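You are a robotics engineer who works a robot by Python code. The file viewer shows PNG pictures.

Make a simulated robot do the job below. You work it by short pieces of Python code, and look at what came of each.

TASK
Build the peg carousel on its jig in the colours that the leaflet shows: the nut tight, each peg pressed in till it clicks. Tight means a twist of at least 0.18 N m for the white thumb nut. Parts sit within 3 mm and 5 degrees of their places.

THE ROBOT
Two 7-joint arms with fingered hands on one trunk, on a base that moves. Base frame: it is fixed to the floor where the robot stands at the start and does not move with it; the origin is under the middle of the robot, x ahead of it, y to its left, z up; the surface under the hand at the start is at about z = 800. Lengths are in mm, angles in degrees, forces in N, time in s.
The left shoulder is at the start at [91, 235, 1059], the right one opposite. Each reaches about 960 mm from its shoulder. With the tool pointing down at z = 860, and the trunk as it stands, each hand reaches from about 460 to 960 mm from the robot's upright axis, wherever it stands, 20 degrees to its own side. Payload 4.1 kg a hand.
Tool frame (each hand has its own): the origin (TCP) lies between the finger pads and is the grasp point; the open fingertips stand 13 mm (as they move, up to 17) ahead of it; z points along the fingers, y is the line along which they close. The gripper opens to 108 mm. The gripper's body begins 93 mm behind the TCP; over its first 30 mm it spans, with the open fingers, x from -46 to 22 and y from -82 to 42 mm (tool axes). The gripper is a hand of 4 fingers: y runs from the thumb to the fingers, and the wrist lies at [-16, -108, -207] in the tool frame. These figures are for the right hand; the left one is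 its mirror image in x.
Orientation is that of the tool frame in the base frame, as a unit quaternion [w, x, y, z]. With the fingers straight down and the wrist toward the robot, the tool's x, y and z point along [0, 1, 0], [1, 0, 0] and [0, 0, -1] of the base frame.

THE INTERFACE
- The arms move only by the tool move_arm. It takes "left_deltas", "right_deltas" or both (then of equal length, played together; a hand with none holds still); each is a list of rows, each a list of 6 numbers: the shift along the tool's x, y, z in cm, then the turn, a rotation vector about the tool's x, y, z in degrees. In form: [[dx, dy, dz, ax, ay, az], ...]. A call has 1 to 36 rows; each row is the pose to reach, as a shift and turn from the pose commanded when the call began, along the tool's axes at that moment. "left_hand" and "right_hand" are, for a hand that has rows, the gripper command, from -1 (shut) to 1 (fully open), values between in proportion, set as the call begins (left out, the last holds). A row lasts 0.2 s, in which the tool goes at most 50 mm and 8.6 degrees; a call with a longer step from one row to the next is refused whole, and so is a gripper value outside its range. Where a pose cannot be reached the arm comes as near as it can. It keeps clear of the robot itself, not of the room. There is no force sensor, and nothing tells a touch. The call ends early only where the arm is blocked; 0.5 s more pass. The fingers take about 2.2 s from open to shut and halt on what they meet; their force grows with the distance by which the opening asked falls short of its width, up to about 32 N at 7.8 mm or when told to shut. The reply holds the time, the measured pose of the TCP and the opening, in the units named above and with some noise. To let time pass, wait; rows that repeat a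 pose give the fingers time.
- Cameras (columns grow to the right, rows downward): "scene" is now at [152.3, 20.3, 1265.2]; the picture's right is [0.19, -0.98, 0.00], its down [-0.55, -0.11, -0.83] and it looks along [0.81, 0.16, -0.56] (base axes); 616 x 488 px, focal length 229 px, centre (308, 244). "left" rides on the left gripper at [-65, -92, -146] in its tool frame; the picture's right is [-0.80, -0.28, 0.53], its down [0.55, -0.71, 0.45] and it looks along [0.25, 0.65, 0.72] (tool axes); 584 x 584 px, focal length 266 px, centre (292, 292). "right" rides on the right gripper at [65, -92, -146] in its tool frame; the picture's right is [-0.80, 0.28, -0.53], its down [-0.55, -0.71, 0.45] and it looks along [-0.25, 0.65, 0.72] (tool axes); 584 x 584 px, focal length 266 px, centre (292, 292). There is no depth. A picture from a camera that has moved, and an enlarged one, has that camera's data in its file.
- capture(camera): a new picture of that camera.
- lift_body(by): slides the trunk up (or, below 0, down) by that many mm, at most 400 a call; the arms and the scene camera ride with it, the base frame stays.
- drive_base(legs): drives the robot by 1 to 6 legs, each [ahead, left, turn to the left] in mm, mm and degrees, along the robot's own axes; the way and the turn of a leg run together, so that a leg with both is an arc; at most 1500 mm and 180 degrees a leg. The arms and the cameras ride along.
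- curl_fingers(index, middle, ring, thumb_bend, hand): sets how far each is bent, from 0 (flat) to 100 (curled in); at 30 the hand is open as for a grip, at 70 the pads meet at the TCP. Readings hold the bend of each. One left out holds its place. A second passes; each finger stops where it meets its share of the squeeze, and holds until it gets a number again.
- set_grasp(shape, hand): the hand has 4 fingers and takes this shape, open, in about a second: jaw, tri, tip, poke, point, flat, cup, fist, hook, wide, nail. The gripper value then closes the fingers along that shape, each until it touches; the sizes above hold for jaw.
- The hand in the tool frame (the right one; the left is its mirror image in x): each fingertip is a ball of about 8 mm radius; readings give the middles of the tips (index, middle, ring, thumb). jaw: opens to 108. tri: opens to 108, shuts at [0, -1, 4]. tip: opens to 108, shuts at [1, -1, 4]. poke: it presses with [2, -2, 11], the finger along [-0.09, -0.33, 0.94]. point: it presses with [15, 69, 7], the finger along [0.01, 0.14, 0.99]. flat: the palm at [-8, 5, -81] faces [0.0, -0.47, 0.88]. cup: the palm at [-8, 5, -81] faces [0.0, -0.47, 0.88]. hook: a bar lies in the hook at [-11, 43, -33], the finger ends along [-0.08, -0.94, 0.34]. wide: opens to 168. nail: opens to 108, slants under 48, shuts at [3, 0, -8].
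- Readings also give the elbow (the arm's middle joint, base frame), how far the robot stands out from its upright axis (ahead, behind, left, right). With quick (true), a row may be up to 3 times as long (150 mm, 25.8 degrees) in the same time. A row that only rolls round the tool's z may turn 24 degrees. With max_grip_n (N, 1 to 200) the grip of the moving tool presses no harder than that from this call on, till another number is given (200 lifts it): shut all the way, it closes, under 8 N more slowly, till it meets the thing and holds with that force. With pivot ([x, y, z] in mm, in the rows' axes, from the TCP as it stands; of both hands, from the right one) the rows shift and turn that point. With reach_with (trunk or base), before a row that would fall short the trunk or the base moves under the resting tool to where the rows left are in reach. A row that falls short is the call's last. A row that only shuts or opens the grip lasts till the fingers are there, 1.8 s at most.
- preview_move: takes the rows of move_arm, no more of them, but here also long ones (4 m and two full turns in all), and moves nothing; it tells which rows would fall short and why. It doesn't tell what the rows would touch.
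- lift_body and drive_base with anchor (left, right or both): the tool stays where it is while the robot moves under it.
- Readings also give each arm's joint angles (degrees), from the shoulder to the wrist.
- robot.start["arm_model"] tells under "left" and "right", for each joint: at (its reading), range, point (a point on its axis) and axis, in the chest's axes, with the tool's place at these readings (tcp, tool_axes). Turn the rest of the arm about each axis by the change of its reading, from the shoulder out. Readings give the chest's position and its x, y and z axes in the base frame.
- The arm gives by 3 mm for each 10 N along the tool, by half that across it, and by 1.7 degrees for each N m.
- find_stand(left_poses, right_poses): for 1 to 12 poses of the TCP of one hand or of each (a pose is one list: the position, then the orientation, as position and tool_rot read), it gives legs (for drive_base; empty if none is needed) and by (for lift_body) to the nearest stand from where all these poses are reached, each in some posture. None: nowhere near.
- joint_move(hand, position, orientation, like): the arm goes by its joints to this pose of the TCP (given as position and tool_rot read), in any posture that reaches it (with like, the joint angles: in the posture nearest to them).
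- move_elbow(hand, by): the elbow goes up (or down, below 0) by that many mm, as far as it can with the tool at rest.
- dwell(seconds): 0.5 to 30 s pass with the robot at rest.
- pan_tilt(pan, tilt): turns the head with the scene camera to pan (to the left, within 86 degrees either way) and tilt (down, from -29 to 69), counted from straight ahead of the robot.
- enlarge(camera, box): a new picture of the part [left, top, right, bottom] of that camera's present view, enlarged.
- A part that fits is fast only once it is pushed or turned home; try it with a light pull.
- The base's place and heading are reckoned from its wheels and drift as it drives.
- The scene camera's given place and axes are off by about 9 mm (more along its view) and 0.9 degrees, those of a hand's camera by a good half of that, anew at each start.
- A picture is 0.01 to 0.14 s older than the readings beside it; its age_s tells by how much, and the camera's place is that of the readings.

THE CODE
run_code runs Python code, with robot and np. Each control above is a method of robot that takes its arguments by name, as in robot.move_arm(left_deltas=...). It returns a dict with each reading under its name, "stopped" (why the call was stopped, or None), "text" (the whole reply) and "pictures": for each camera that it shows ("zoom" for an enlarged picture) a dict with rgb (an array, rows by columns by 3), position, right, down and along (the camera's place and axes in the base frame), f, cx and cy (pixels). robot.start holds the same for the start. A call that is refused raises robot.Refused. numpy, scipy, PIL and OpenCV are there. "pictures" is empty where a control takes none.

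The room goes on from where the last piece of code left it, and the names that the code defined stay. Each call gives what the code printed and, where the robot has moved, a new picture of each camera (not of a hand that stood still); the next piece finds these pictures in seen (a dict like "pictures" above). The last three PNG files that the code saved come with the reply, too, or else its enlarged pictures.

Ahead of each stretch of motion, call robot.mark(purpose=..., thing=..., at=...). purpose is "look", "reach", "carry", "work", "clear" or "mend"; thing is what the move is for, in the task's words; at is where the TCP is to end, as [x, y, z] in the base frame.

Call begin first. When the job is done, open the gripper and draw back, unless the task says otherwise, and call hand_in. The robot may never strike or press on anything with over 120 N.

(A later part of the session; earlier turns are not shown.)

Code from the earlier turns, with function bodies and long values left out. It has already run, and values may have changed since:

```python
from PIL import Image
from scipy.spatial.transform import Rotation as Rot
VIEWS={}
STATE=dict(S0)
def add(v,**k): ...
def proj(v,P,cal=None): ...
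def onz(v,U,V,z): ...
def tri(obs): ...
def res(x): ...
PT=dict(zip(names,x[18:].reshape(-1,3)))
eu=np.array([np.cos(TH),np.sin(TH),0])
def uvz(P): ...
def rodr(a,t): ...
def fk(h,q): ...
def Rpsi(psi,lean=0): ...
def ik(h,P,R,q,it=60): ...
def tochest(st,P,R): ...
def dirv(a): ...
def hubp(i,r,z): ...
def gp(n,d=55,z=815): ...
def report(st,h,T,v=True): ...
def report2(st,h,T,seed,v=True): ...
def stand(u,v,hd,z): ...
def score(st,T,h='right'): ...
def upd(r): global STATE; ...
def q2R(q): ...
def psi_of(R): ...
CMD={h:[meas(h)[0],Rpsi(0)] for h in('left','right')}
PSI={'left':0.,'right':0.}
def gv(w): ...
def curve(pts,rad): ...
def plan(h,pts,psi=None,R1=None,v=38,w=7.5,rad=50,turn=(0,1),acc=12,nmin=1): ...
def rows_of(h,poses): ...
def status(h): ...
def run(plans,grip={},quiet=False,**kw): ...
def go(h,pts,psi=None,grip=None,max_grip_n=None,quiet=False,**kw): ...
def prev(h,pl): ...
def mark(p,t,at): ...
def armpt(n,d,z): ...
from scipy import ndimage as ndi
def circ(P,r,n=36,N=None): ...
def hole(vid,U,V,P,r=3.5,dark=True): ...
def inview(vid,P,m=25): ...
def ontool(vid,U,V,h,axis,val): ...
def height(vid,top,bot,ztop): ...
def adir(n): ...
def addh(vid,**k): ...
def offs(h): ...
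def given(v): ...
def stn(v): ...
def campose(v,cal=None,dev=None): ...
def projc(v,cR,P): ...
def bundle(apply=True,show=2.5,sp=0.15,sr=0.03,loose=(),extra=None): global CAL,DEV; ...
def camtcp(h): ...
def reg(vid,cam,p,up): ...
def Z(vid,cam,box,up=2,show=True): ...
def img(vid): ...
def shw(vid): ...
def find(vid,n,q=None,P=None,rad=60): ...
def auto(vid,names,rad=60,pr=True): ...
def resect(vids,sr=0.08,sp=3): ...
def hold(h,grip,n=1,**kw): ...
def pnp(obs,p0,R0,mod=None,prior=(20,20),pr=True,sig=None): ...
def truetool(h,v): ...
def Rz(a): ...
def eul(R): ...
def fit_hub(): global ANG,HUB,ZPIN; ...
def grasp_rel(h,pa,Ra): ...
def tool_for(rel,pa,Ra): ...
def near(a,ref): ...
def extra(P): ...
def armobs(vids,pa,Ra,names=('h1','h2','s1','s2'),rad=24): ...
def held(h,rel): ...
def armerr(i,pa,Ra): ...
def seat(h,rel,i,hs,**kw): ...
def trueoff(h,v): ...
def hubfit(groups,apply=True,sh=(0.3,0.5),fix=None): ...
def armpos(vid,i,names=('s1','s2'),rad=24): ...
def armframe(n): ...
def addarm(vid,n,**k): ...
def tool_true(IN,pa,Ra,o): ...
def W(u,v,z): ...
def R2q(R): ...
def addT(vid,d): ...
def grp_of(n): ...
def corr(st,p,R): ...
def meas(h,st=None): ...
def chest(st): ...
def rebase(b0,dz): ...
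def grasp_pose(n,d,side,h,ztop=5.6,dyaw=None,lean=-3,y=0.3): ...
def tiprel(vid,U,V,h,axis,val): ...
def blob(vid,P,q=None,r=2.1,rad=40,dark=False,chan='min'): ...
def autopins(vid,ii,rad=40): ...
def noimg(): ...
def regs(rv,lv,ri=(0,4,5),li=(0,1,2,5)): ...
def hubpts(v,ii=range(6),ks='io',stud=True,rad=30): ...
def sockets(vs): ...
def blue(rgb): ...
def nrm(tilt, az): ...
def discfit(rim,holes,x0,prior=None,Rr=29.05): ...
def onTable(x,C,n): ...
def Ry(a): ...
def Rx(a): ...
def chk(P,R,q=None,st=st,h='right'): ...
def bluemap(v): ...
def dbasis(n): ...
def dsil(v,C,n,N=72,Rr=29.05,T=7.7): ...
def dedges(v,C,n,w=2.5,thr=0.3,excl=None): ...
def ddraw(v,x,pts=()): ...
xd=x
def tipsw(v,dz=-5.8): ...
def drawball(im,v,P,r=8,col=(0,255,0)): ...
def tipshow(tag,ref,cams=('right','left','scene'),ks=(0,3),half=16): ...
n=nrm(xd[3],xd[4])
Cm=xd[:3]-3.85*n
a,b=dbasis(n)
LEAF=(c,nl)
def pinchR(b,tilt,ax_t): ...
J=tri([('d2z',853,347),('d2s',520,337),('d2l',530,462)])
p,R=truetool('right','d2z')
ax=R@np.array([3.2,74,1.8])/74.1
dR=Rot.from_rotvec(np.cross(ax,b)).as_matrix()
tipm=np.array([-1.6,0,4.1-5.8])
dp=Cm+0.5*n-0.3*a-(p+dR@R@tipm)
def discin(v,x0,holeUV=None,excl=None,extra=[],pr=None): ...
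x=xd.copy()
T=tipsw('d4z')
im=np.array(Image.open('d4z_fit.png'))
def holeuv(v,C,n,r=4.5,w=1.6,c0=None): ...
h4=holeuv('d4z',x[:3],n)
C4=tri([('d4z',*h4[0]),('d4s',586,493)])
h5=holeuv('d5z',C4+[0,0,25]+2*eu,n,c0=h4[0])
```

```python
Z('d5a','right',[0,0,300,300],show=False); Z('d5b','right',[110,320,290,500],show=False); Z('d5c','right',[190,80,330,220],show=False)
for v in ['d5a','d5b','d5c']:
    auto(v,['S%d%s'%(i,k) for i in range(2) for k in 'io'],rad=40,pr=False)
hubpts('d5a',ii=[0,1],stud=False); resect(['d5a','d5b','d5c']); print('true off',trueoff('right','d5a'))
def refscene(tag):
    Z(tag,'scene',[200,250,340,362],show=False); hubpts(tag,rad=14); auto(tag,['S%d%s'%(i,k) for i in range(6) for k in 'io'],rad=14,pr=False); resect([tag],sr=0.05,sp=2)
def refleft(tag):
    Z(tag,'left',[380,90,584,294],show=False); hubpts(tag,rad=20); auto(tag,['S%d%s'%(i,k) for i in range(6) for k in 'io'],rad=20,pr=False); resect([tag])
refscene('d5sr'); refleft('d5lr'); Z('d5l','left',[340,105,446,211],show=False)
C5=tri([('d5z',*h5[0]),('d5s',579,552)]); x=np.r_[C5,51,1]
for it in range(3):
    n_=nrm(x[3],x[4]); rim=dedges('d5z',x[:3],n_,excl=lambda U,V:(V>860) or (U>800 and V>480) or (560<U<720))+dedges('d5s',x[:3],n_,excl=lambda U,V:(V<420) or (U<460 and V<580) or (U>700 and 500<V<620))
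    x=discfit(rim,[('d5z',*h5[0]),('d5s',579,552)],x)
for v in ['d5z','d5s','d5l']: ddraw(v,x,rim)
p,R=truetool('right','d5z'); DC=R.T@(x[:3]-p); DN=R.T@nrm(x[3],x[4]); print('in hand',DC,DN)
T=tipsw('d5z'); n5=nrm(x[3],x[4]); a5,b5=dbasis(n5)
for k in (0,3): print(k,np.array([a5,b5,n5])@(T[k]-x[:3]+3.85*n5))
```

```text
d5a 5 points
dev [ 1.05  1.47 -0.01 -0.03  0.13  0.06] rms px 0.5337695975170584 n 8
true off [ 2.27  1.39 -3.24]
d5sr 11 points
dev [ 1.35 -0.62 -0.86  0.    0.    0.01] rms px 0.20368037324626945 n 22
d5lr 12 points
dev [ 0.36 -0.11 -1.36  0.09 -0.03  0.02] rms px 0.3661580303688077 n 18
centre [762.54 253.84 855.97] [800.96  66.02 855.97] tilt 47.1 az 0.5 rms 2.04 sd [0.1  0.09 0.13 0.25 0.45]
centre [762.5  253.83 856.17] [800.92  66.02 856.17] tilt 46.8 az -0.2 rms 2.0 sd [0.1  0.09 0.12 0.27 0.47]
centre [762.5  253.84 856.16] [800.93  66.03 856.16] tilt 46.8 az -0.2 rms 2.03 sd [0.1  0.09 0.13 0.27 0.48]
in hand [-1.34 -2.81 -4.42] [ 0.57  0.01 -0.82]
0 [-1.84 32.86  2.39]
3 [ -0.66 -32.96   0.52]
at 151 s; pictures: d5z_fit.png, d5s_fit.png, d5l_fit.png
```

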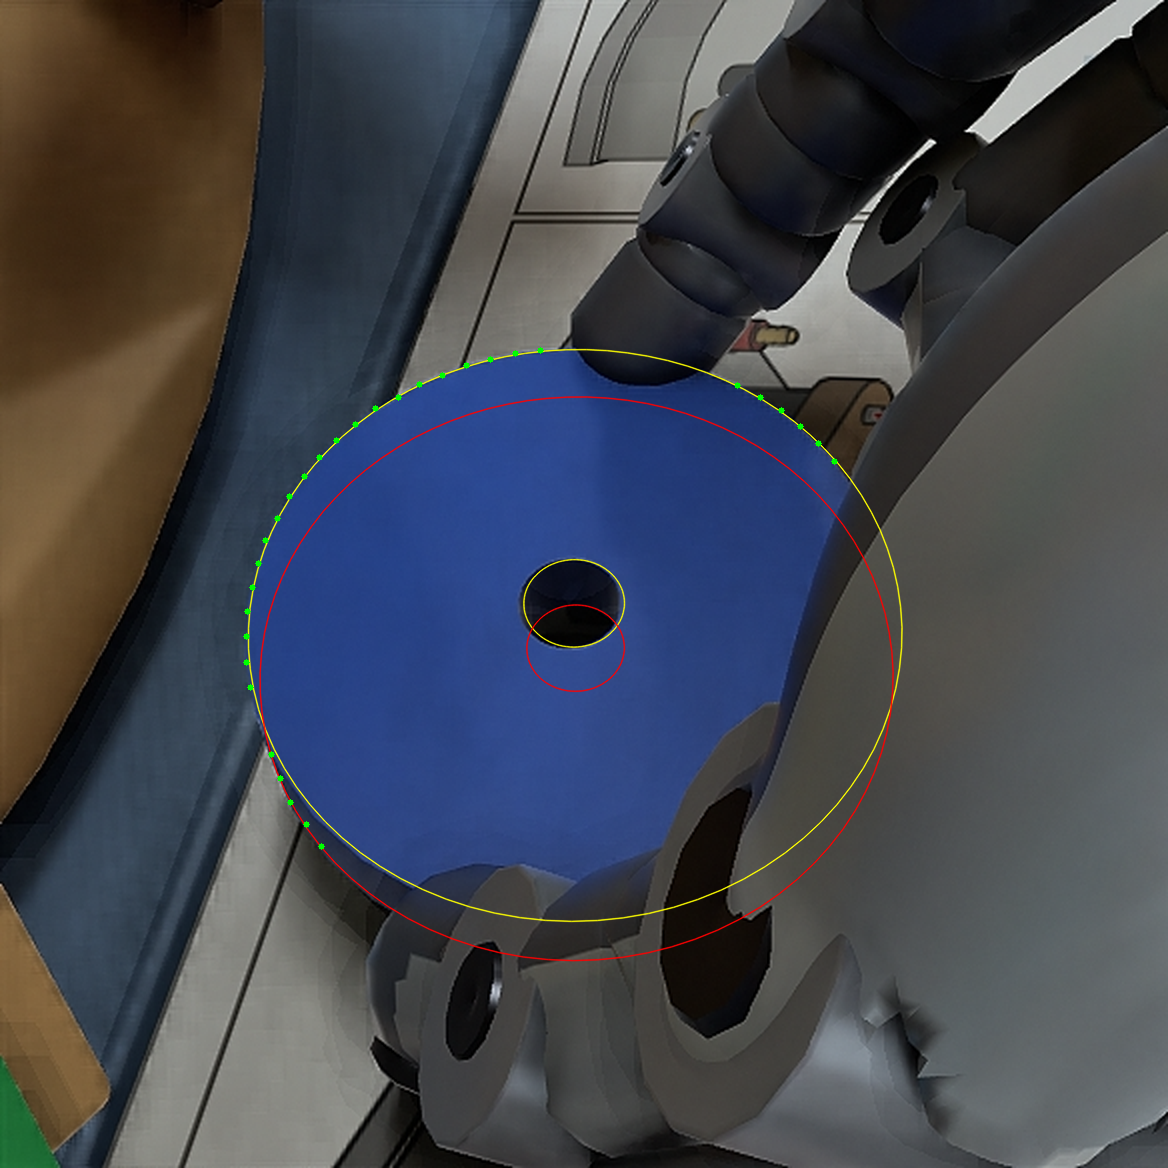

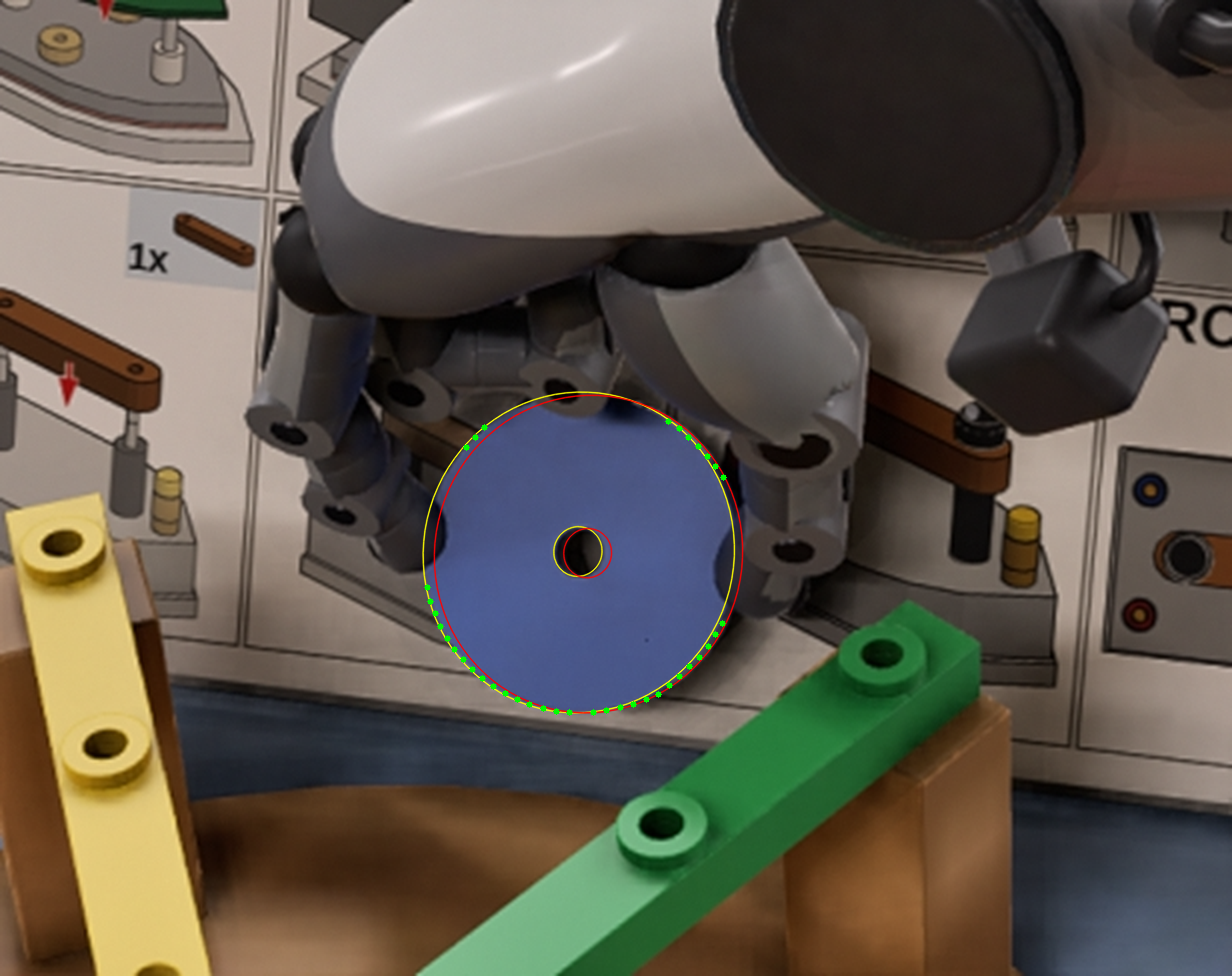

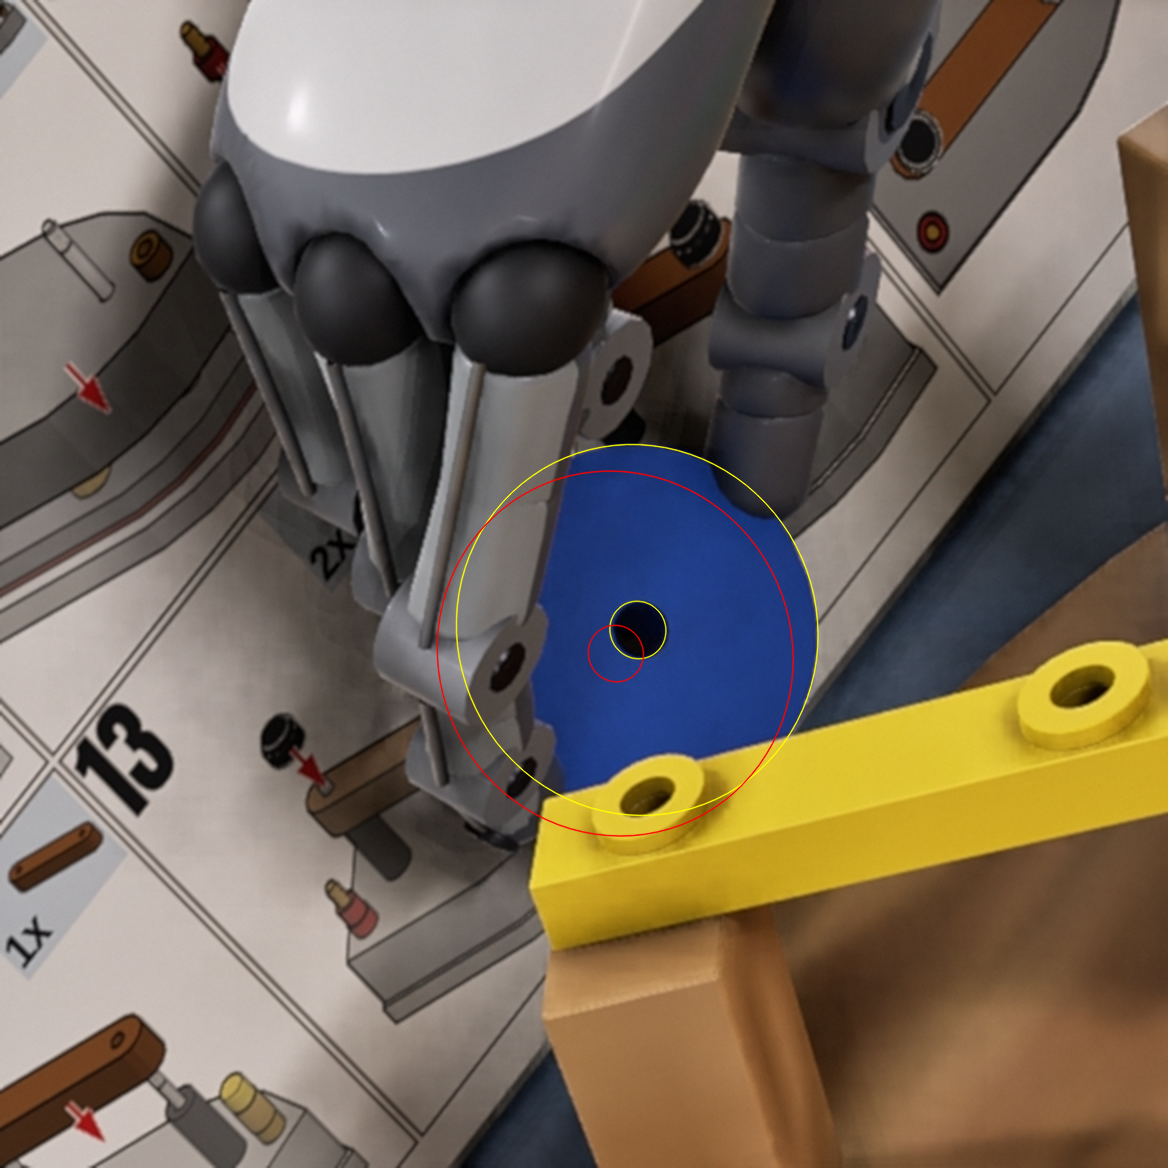

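```python
def levelR(DN,ax_t,az):
    y=ax_t-DN*(ax_t@DN); y/=np.linalg.norm(y); A=np.array([np.cross(y,DN),y,DN]).T
    Y=dirv(az); Zz=np.array([0,0,1.]); B=np.array([np.cross(Y,Zz),Y,Zz]).T
    return B@A.T
print(dirv(90))
ax_t=np.array([4,65.7,1.5]); Rp=levelR(DN,ax_t,73.2); print(psi_of(Rp))
STUD=PT['stud'].copy(); print(STUD)
Pp=STUD+[0,0,7.7+6]-Rp@DC-np.array([0.8,1.2,-3.2])
p0=CMD['right'][0]
pl=plan('right',[W(790,68,952),Pp+[12,3,14],Pp],psi_of(Rp),R1=Rp,turn=(0.2,0.95),v=32,acc=9,rad=45)
for p,R in pl[0]:
    cc=p+R@DC+[0,0,-3]; nn=R@DN; print(uvz(cc).round(0),'low %.0f'%(cc[2]-7.7*nn[2]-29*np.hypot(*nn[:2])),'leaf',[round(float((p+R@np.array(k)-LEAF[0])@LEAF[1])) for k in([-51,0,-93],[-51,0,-140],[-60,-108,-207])])
prev('right',pl)
```

```text
[0. 1. 0.]
69.83322794273391
[581.79 211.7  916.55]
[798.  65. 861.] low 834 leaf [48, 79, 117]
[797.  65. 873.] low 847 leaf [55, 86, 124]
[795.  65. 894.] low 867 leaf [67, 98, 135]
[792.  65. 922.] low 896 leaf [81, 110, 148]
[776.  65. 945.] low 921 leaf [95, 121, 160]
[755.  66. 951.] low 929 leaf [107, 129, 169]
[734.  66. 951.] low 930 leaf [115, 133, 173]
[714.  66. 949.] low 932 leaf [123, 137, 178]
[694.  66. 948.] low 933 leaf [132, 141, 183]
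[672.  66. 947.] low 935 leaf [143, 149, 191]
[648.  67. 945.] low 935 leaf [158, 159, 203]
[628.  67. 940.] low 932 leaf [170, 170, 214]
[617.  67. 934.] low 926 leaf [175, 175, 219]
[614.  67. 930.] low 923 leaf [176, 176, 220]
14 rows; every row is in reach
right fingertips at the last pose, as now bent (base frame): [[587.0, 244.0, 926.0], [618.0, 197.0, 973.0], [634.0, 188.0, 969.0], [568.0, 182.0, 924.0]]
at 151 s; pictures: scene
```

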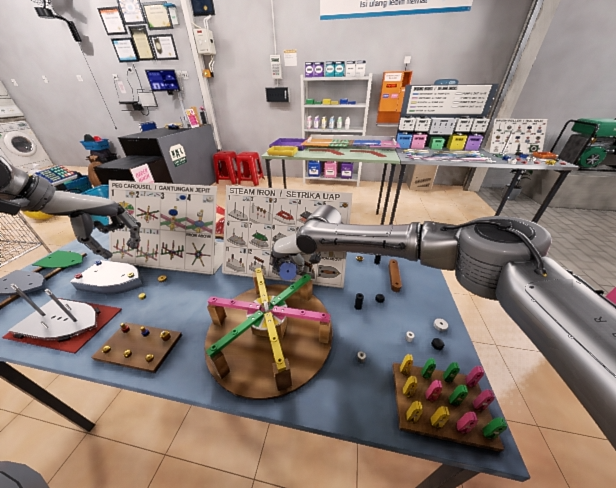

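```python
mark('carry','blue disc',Pp)
run({'right':pl}); print(STATE['right_fingertips'])
Z('d6z','right',[215,265,375,425]); Z('d6l','left',[470,85,584,199]); Z('d6s','scene',[228,270,318,350])
```

```text
right t 154.0 at [579.6 215.2 928. ] off [ 1.04  0.77 -2.63] rot off [-0.37  0.1   0.12] w 49.5 q [ 94.  31. -88. 108.  91. -24.  51.] stop None
[[0.4, 29.9, 4.9], [-8.9, -3.2, -61.2], [-27.4, -5.9, -68.8], [-3.8, -35.8, 3.2]]
at 154 s; pictures: scene, right, d6z.png, d6l.png, d6s.png
```

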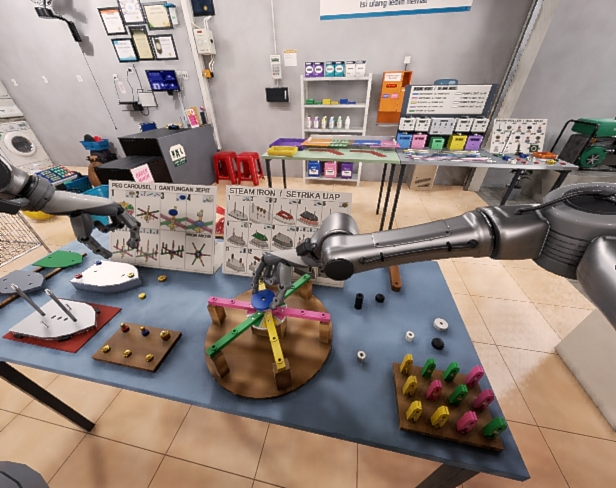

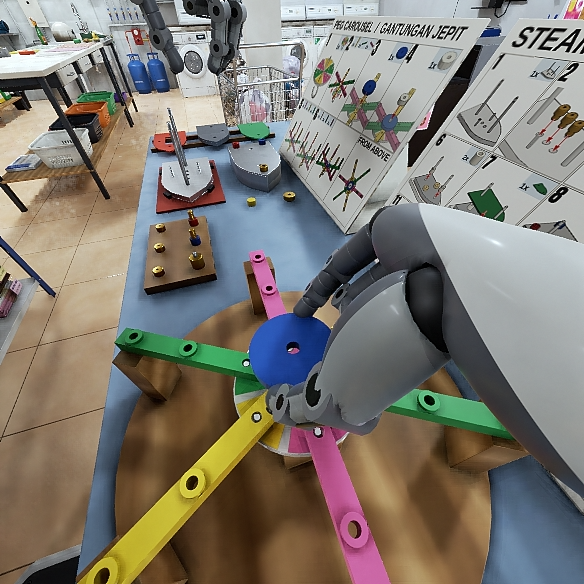

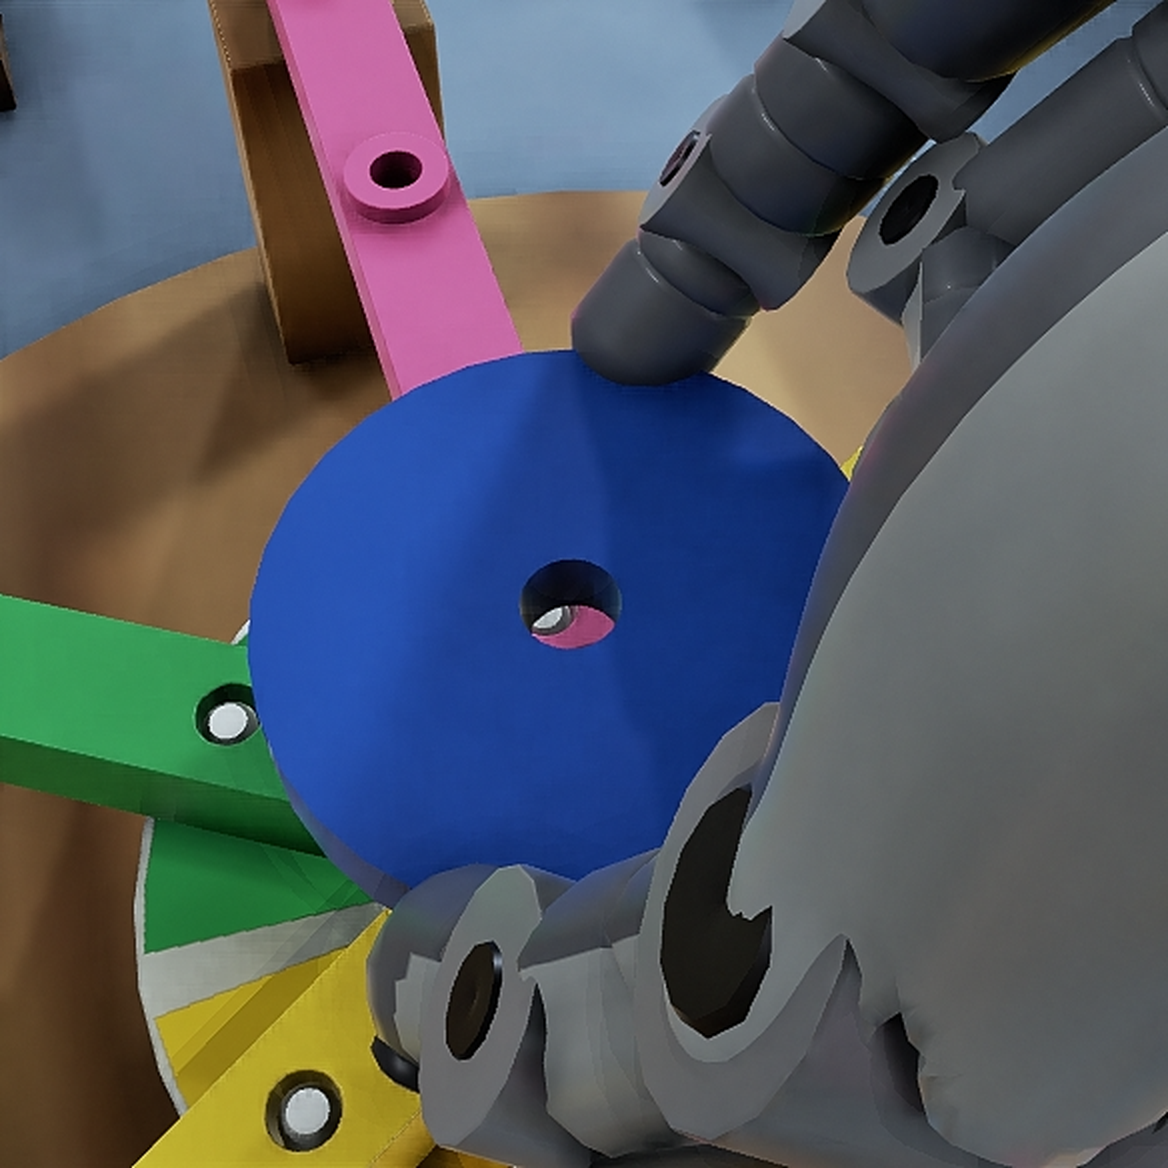

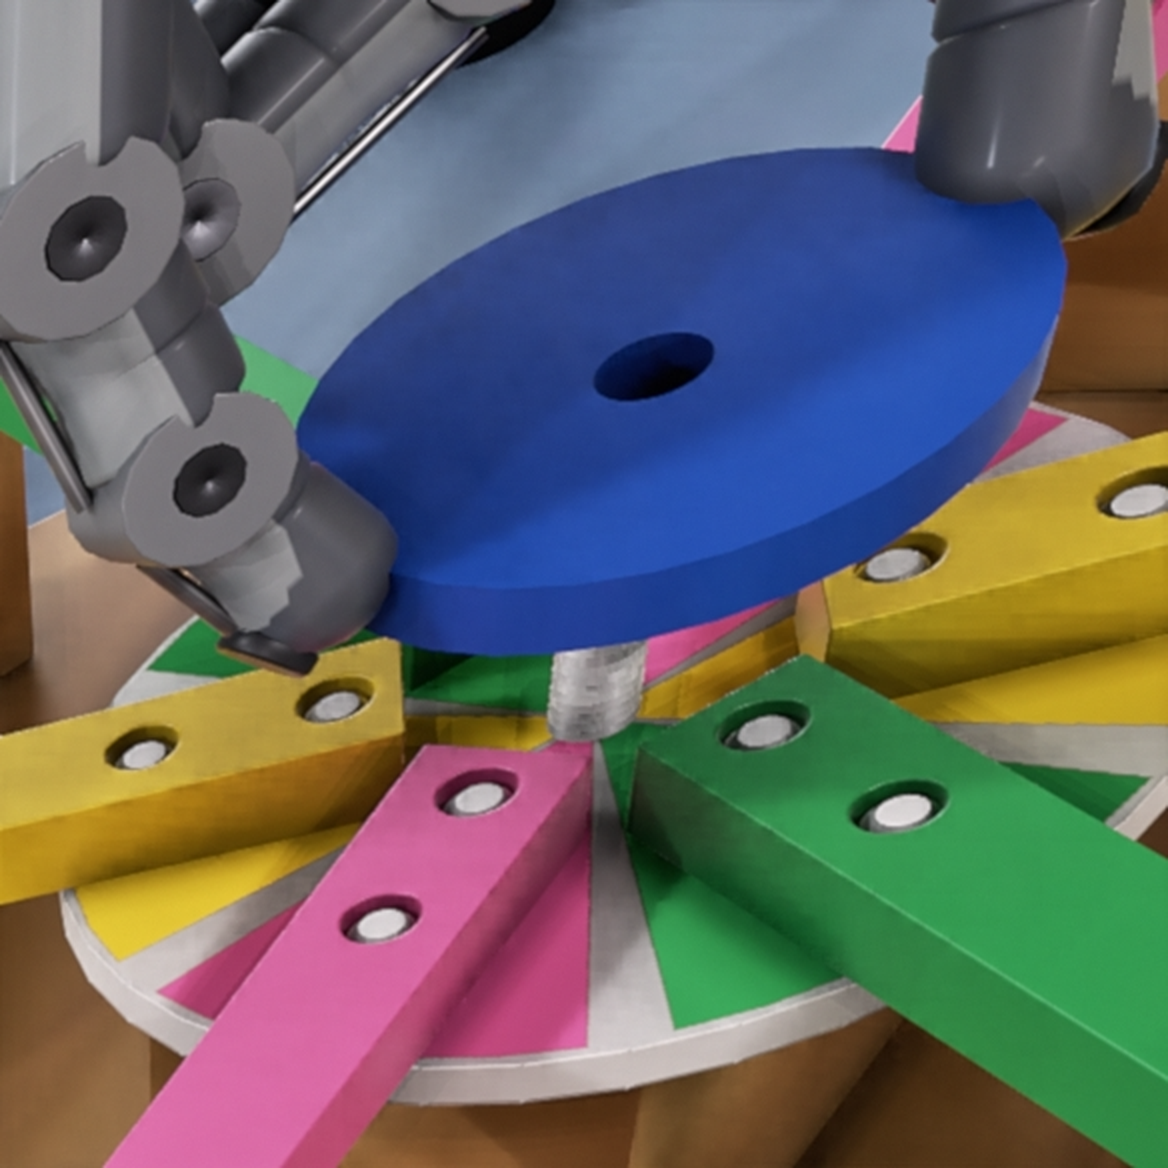

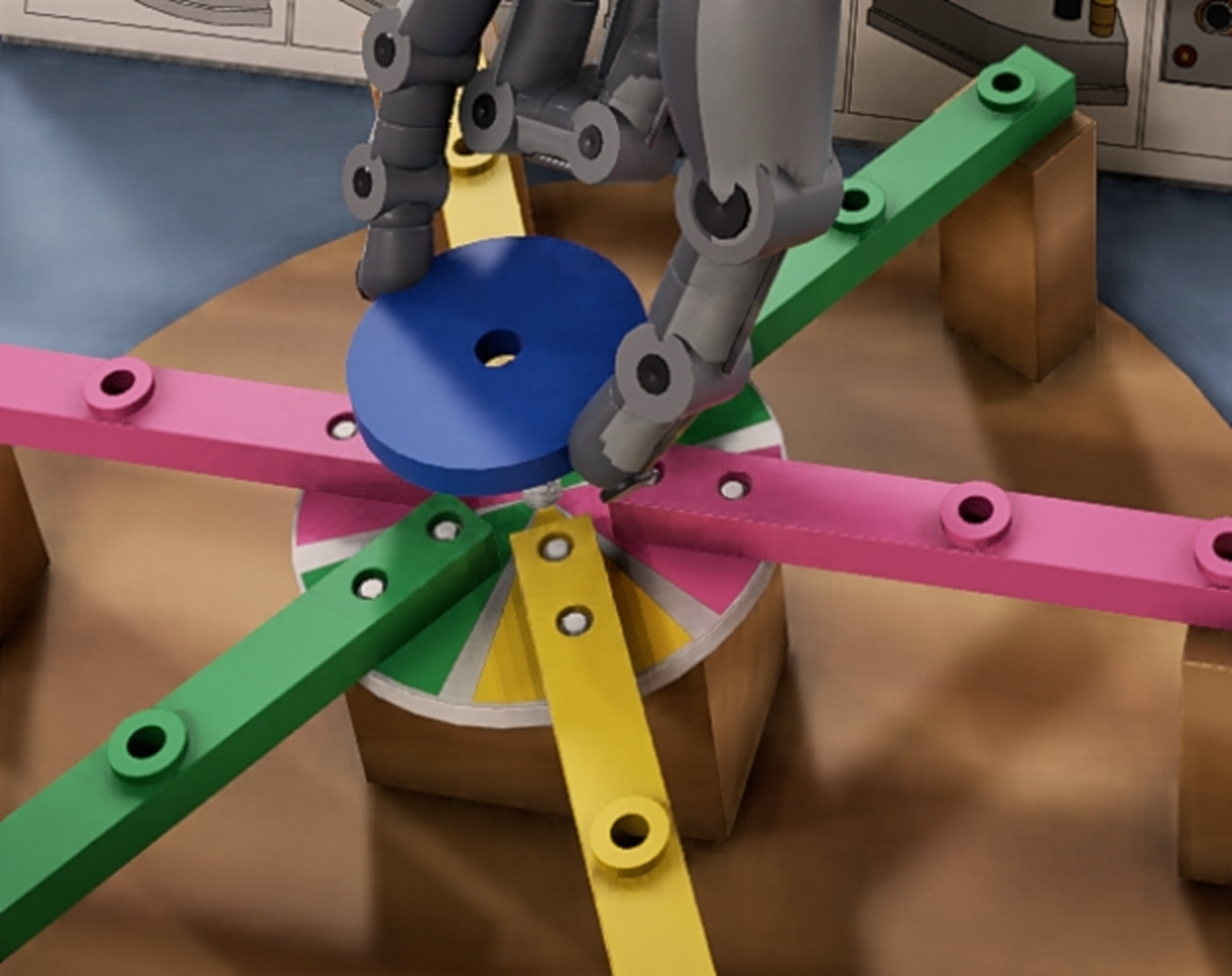

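```python
SOCK=['S%d%s'%(i,k) for i in range(6) for k in 'io']
def refright(tag,boxes):
    vs=[]
    for j,bx in enumerate(boxes):
        v=tag+'_%d'%j; Z(v,'right',bx,show=False); hubpts(v,stud=False,rad=24); auto(v,SOCK,rad=30,pr=False); vs.append(v)
    resect(vs); print('true off',trueoff('right',vs[0]))
refright('d6r',[[110,230,330,450],[80,384,280,584],[290,370,504,584]])
hubpts('d6l',stud=False,rad=30); Z('d6lr','left',[380,90,584,294],show=False); auto('d6lr',SOCK,rad=20,pr=False); resect(['d6l','d6lr'])
hubpts('d6s',stud=False,rad=20); auto('d6s',SOCK,rad=20,pr=False); resect(['d6s'],sr=0.05,sp=2)
C0=STUD+[0,0,13.7]; up_=np.array([0,0,1.])
hs=[(v,*holeuv(v,C0,up_)[0]) for v in ('d6z','d6l','d6s')]; print(hs)
C6=tri(hs); print(C6-STUD,[np.round(proj(v,C6)-[U,V],1) for v,U,V in hs])
x=np.r_[C6,0.5,0]
def nrm2(x): return nrm(x[3],x[4])
for it in range(3):
    n_=nrm2(x); rim=dedges('d6z',x[:3],n_,excl=lambda U,V:(V>860) or (U>800 and V>480) or (560<U<720))+dedges('d6s',x[:3],n_,excl=lambda U,V:(U>565 and V>310) or (U<440 and V<305))+dedges('d6l',x[:3],n_,excl=lambda U,V:(U<400 and V>420) or (U>900 and V<250))
    x=discfit(rim,hs,x)
print('normal',nrm2(x),'bottom centre - stud',x[:3]-7.7*nrm2(x)-STUD)
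ddraw('d6l',x,rim)
```

```text
d6r_0 3 points
d6r_1 1 points
d6r_2 1 points
dev [-2.98  2.4   2.1  -0.   -0.   -0.02] rms px 0.32541782536487474 n 13
true off [-1.9   3.17 -0.54]
d6l 8 points
dev [ 0.37  0.04 -1.3   0.07 -0.01  0.02] rms px 0.23094455188546248 n 13
d6s 6 points
dev [0.67 1.21 0.49 0.01 0.   0.  ] rms px 0.16134002437065229 n 11
[('d6z', np.float64(570.4722154678589), np.float64(603.3275152447898)), ('d6l', np.float64(653.111756251103), np.float64(366.3941671660388)), ('d6s', np.float64(498.47886074963867), np.float64(347.54062012532313))]
[-2.97  1.96 16.17] [array([0.1, 0.6]), array([0.1, 0.1]), array([-0.2, -0.2])]
centre [578.97 213.72 932.5 ] [613.12  70.52 932.5 ] tilt 0.7 az -25.3 rms 1.35 sd [0.02 0.03 0.02 0.06 5.86]
centre [578.97 213.71 932.51] [613.11  70.51 932.51] tilt 0.7 az -23.1 rms 1.36 sd [0.02 0.03 0.02 0.06 5.8 ]
centre [578.97 213.71 932.51] [613.11  70.51 932.51] tilt 0.7 az -23.1 rms 1.36 sd [0.02 0.03 0.02 0.06 5.79]
normal [-0.01  0.    1.  ] bottom centre - stud [-2.72  2.    8.27]
at 154 s; pictures: d6l_fit.png
```

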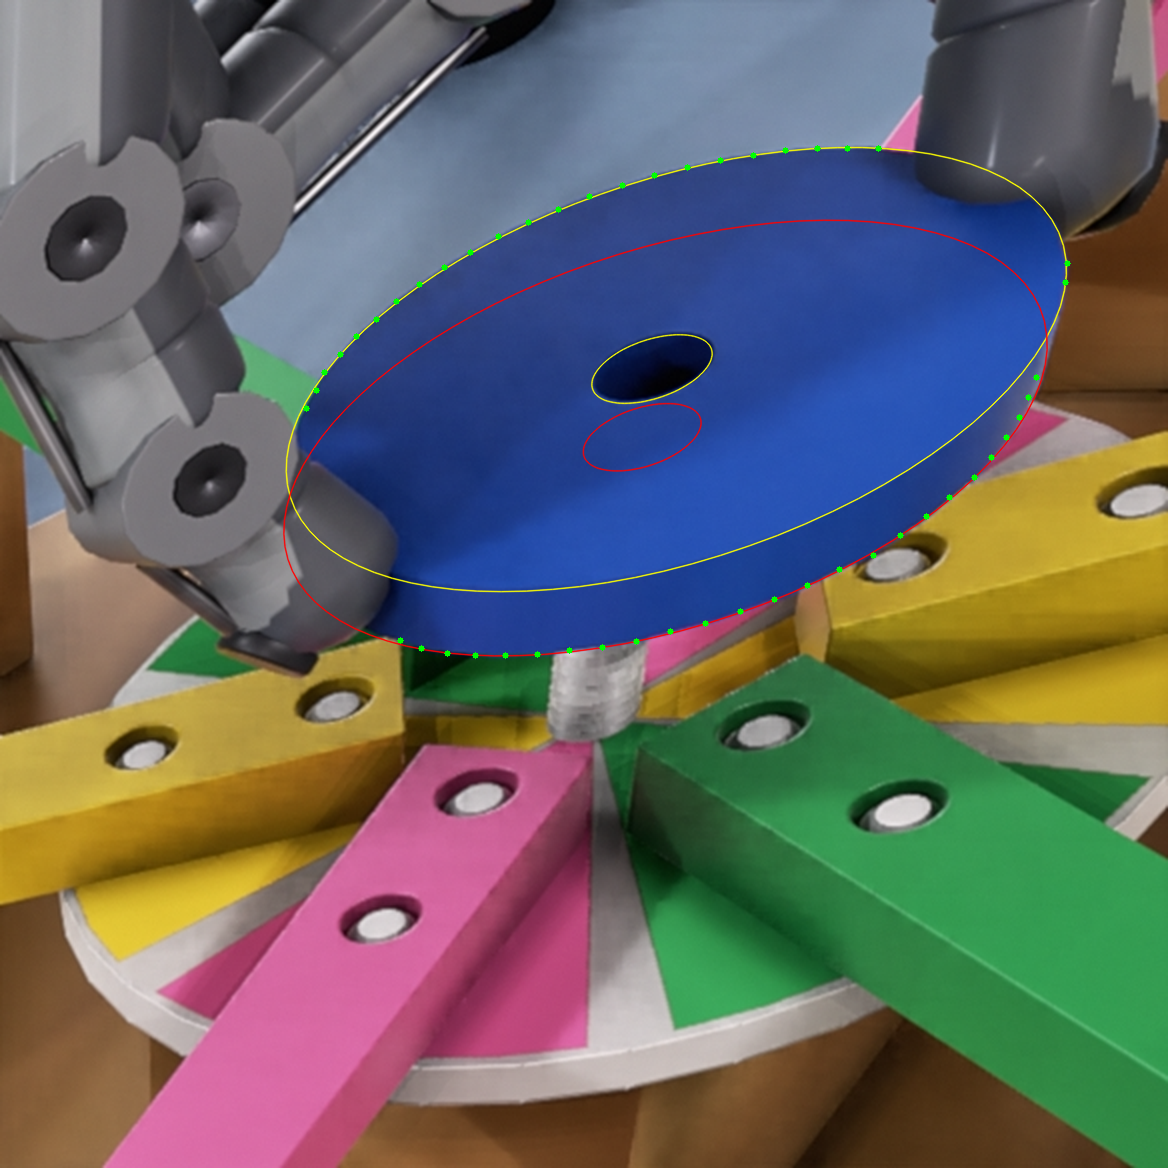

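```python
def discmeas(tag,C0):
    Z(tag+'z','right',[215,265,375,425],show=False); Z(tag+'l','left',[470,85,584,199],show=False); Z(tag+'s','scene',[228,270,318,350],show=False)
    refright(tag+'r',[[110,230,330,450],[80,384,280,584],[290,370,504,584]])
    hubpts(tag+'l',stud=False,rad=30); Z(tag+'lr','left',[380,90,584,294],show=False); auto(tag+'lr',SOCK,rad=20,pr=False); resect([tag+'l',tag+'lr'])
    hubpts(tag+'s',stud=False,rad=20); auto(tag+'s',SOCK,rad=20,pr=False); resect([tag+'s'],sr=0.05,sp=2)
    hs=[(v,*holeuv(v,C0,up_)[0]) for v in (tag+'z',tag+'l',tag+'s')]; C=tri(hs); print('top centre - stud',C-STUD,[np.round(proj(v,C)-[U,V],1) for v,U,V in hs]); return C
mark('carry','blue disc',CMD['right'][0]+[2.7,-2,-25])
go('right',[CMD['right'][0]+[2.75,-2.0,-6.7]],PSI['right'],R1=CMD['right'][1],v=5,acc=4)
C7=discmeas('d7',STUD+[0,0,9.3]); shw('d7z')
```

```text
right t 154.9 at [581.8 213.  921.8] off [ 0.49  0.57 -2.13] rot off [-0.37  0.1   0.12] w 49.5 q [ 93.  31. -89. 107.  91. -24.  50.] stop None
d7r_0 2 points
d7r_1 1 points
d7r_2 0 points
dev [-2.37  2.65  0.97 -0.03  0.02  0.01] rms px 0.3250529762320544 n 11
true off [-1.96  3.14 -1.21]
d7l 7 points
dev [ 0.4   0.06 -1.29  0.07 -0.01  0.02] rms px 0.27991367699305153 n 12
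d7s 6 points
dev [0.72 1.24 0.5  0.01 0.   0.  ] rms px 0.2019429493840506 n 11
top centre - stud [-0.29 -0.04  8.79] [array([0. , 0.4]), array([-0.1, -0.1]), array([-0.2, -0.1])]
at 155 s; pictures: scene, right, d7z.png
```

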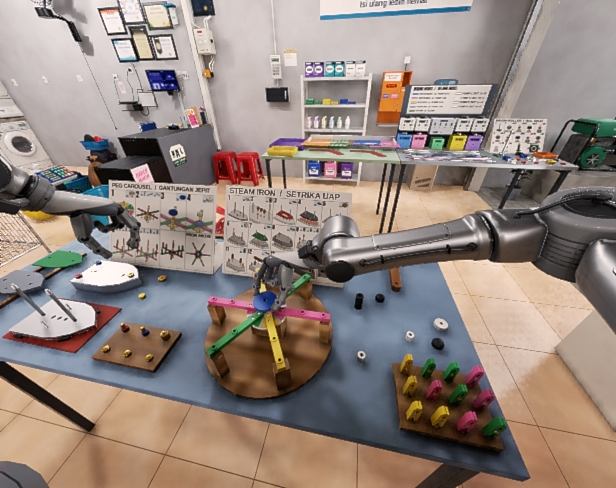

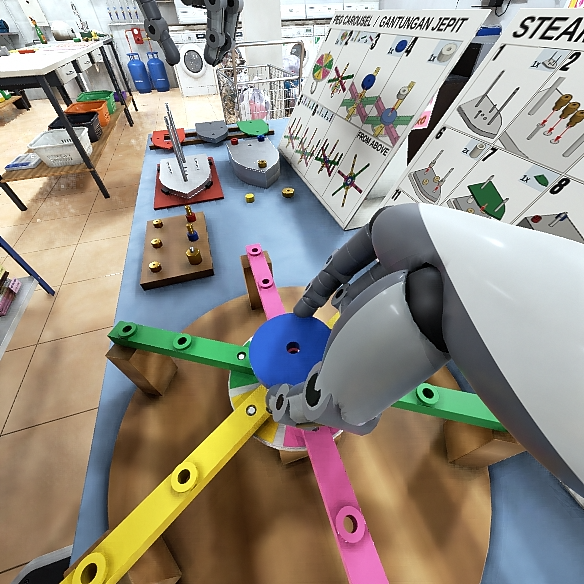

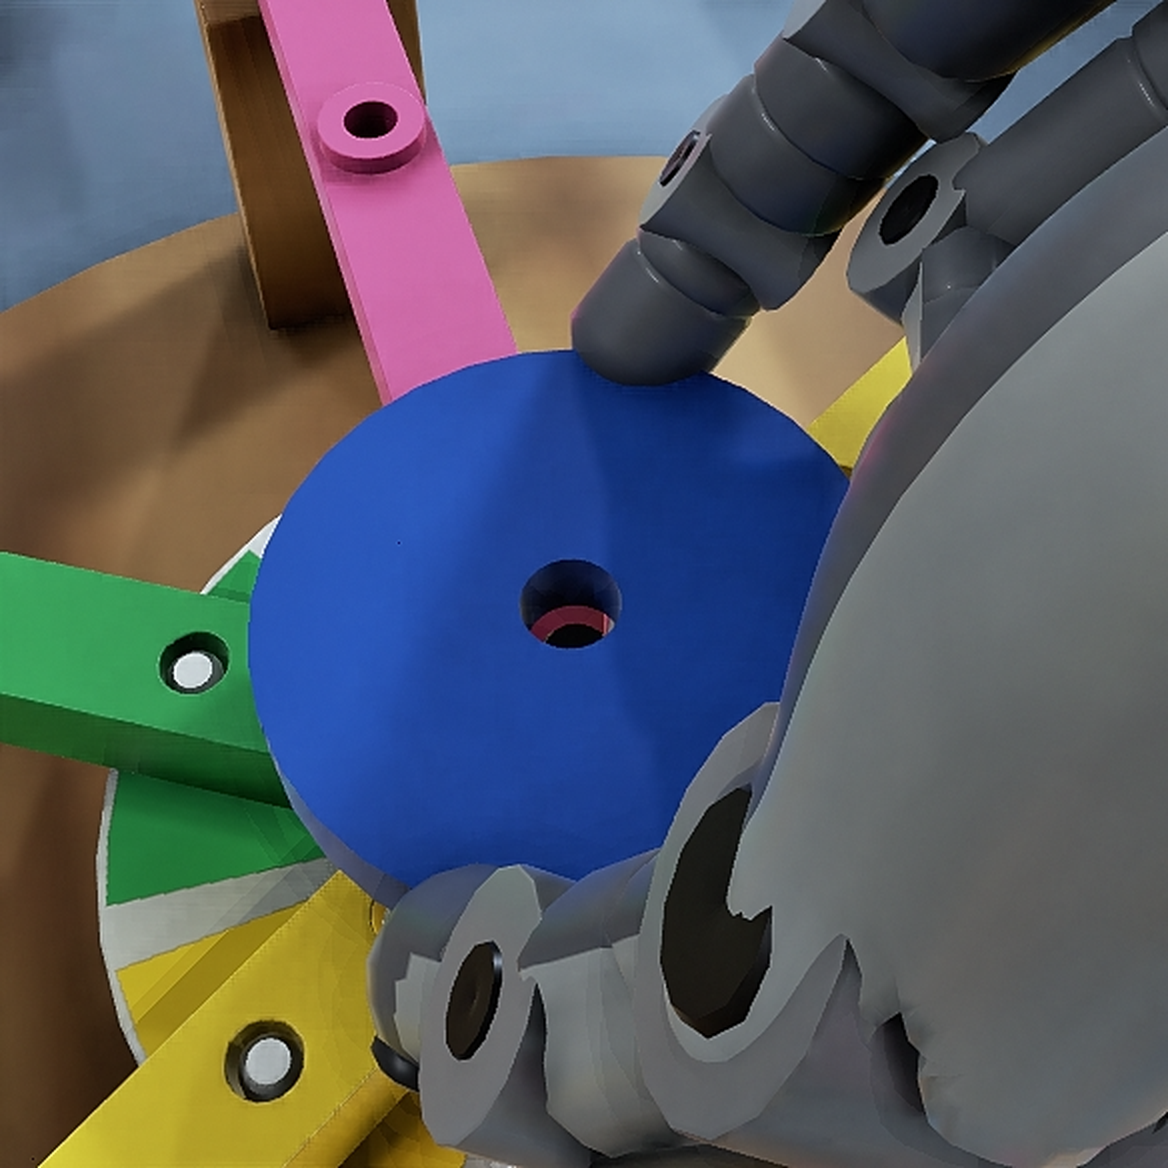

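```python
go('right',[CMD['right'][0]+[0.2,0.0,-17.5]],PSI['right'],R1=CMD['right'][1],v=5,acc=3)
Z('d8z','right',[215,265,375,425]); Z('d8l','left',[470,85,584,199])
```

```text
right t 156.3 at [583.1 212.6 903.9] off [ 1.59  0.17 -2.53] rot off [-0.37  0.1   0.12] w 49.5 q [ 92.  30. -90. 107.  89. -23.  50.] stop None
at 156 s; pictures: scene, right, d8z.png, d8l.png
```

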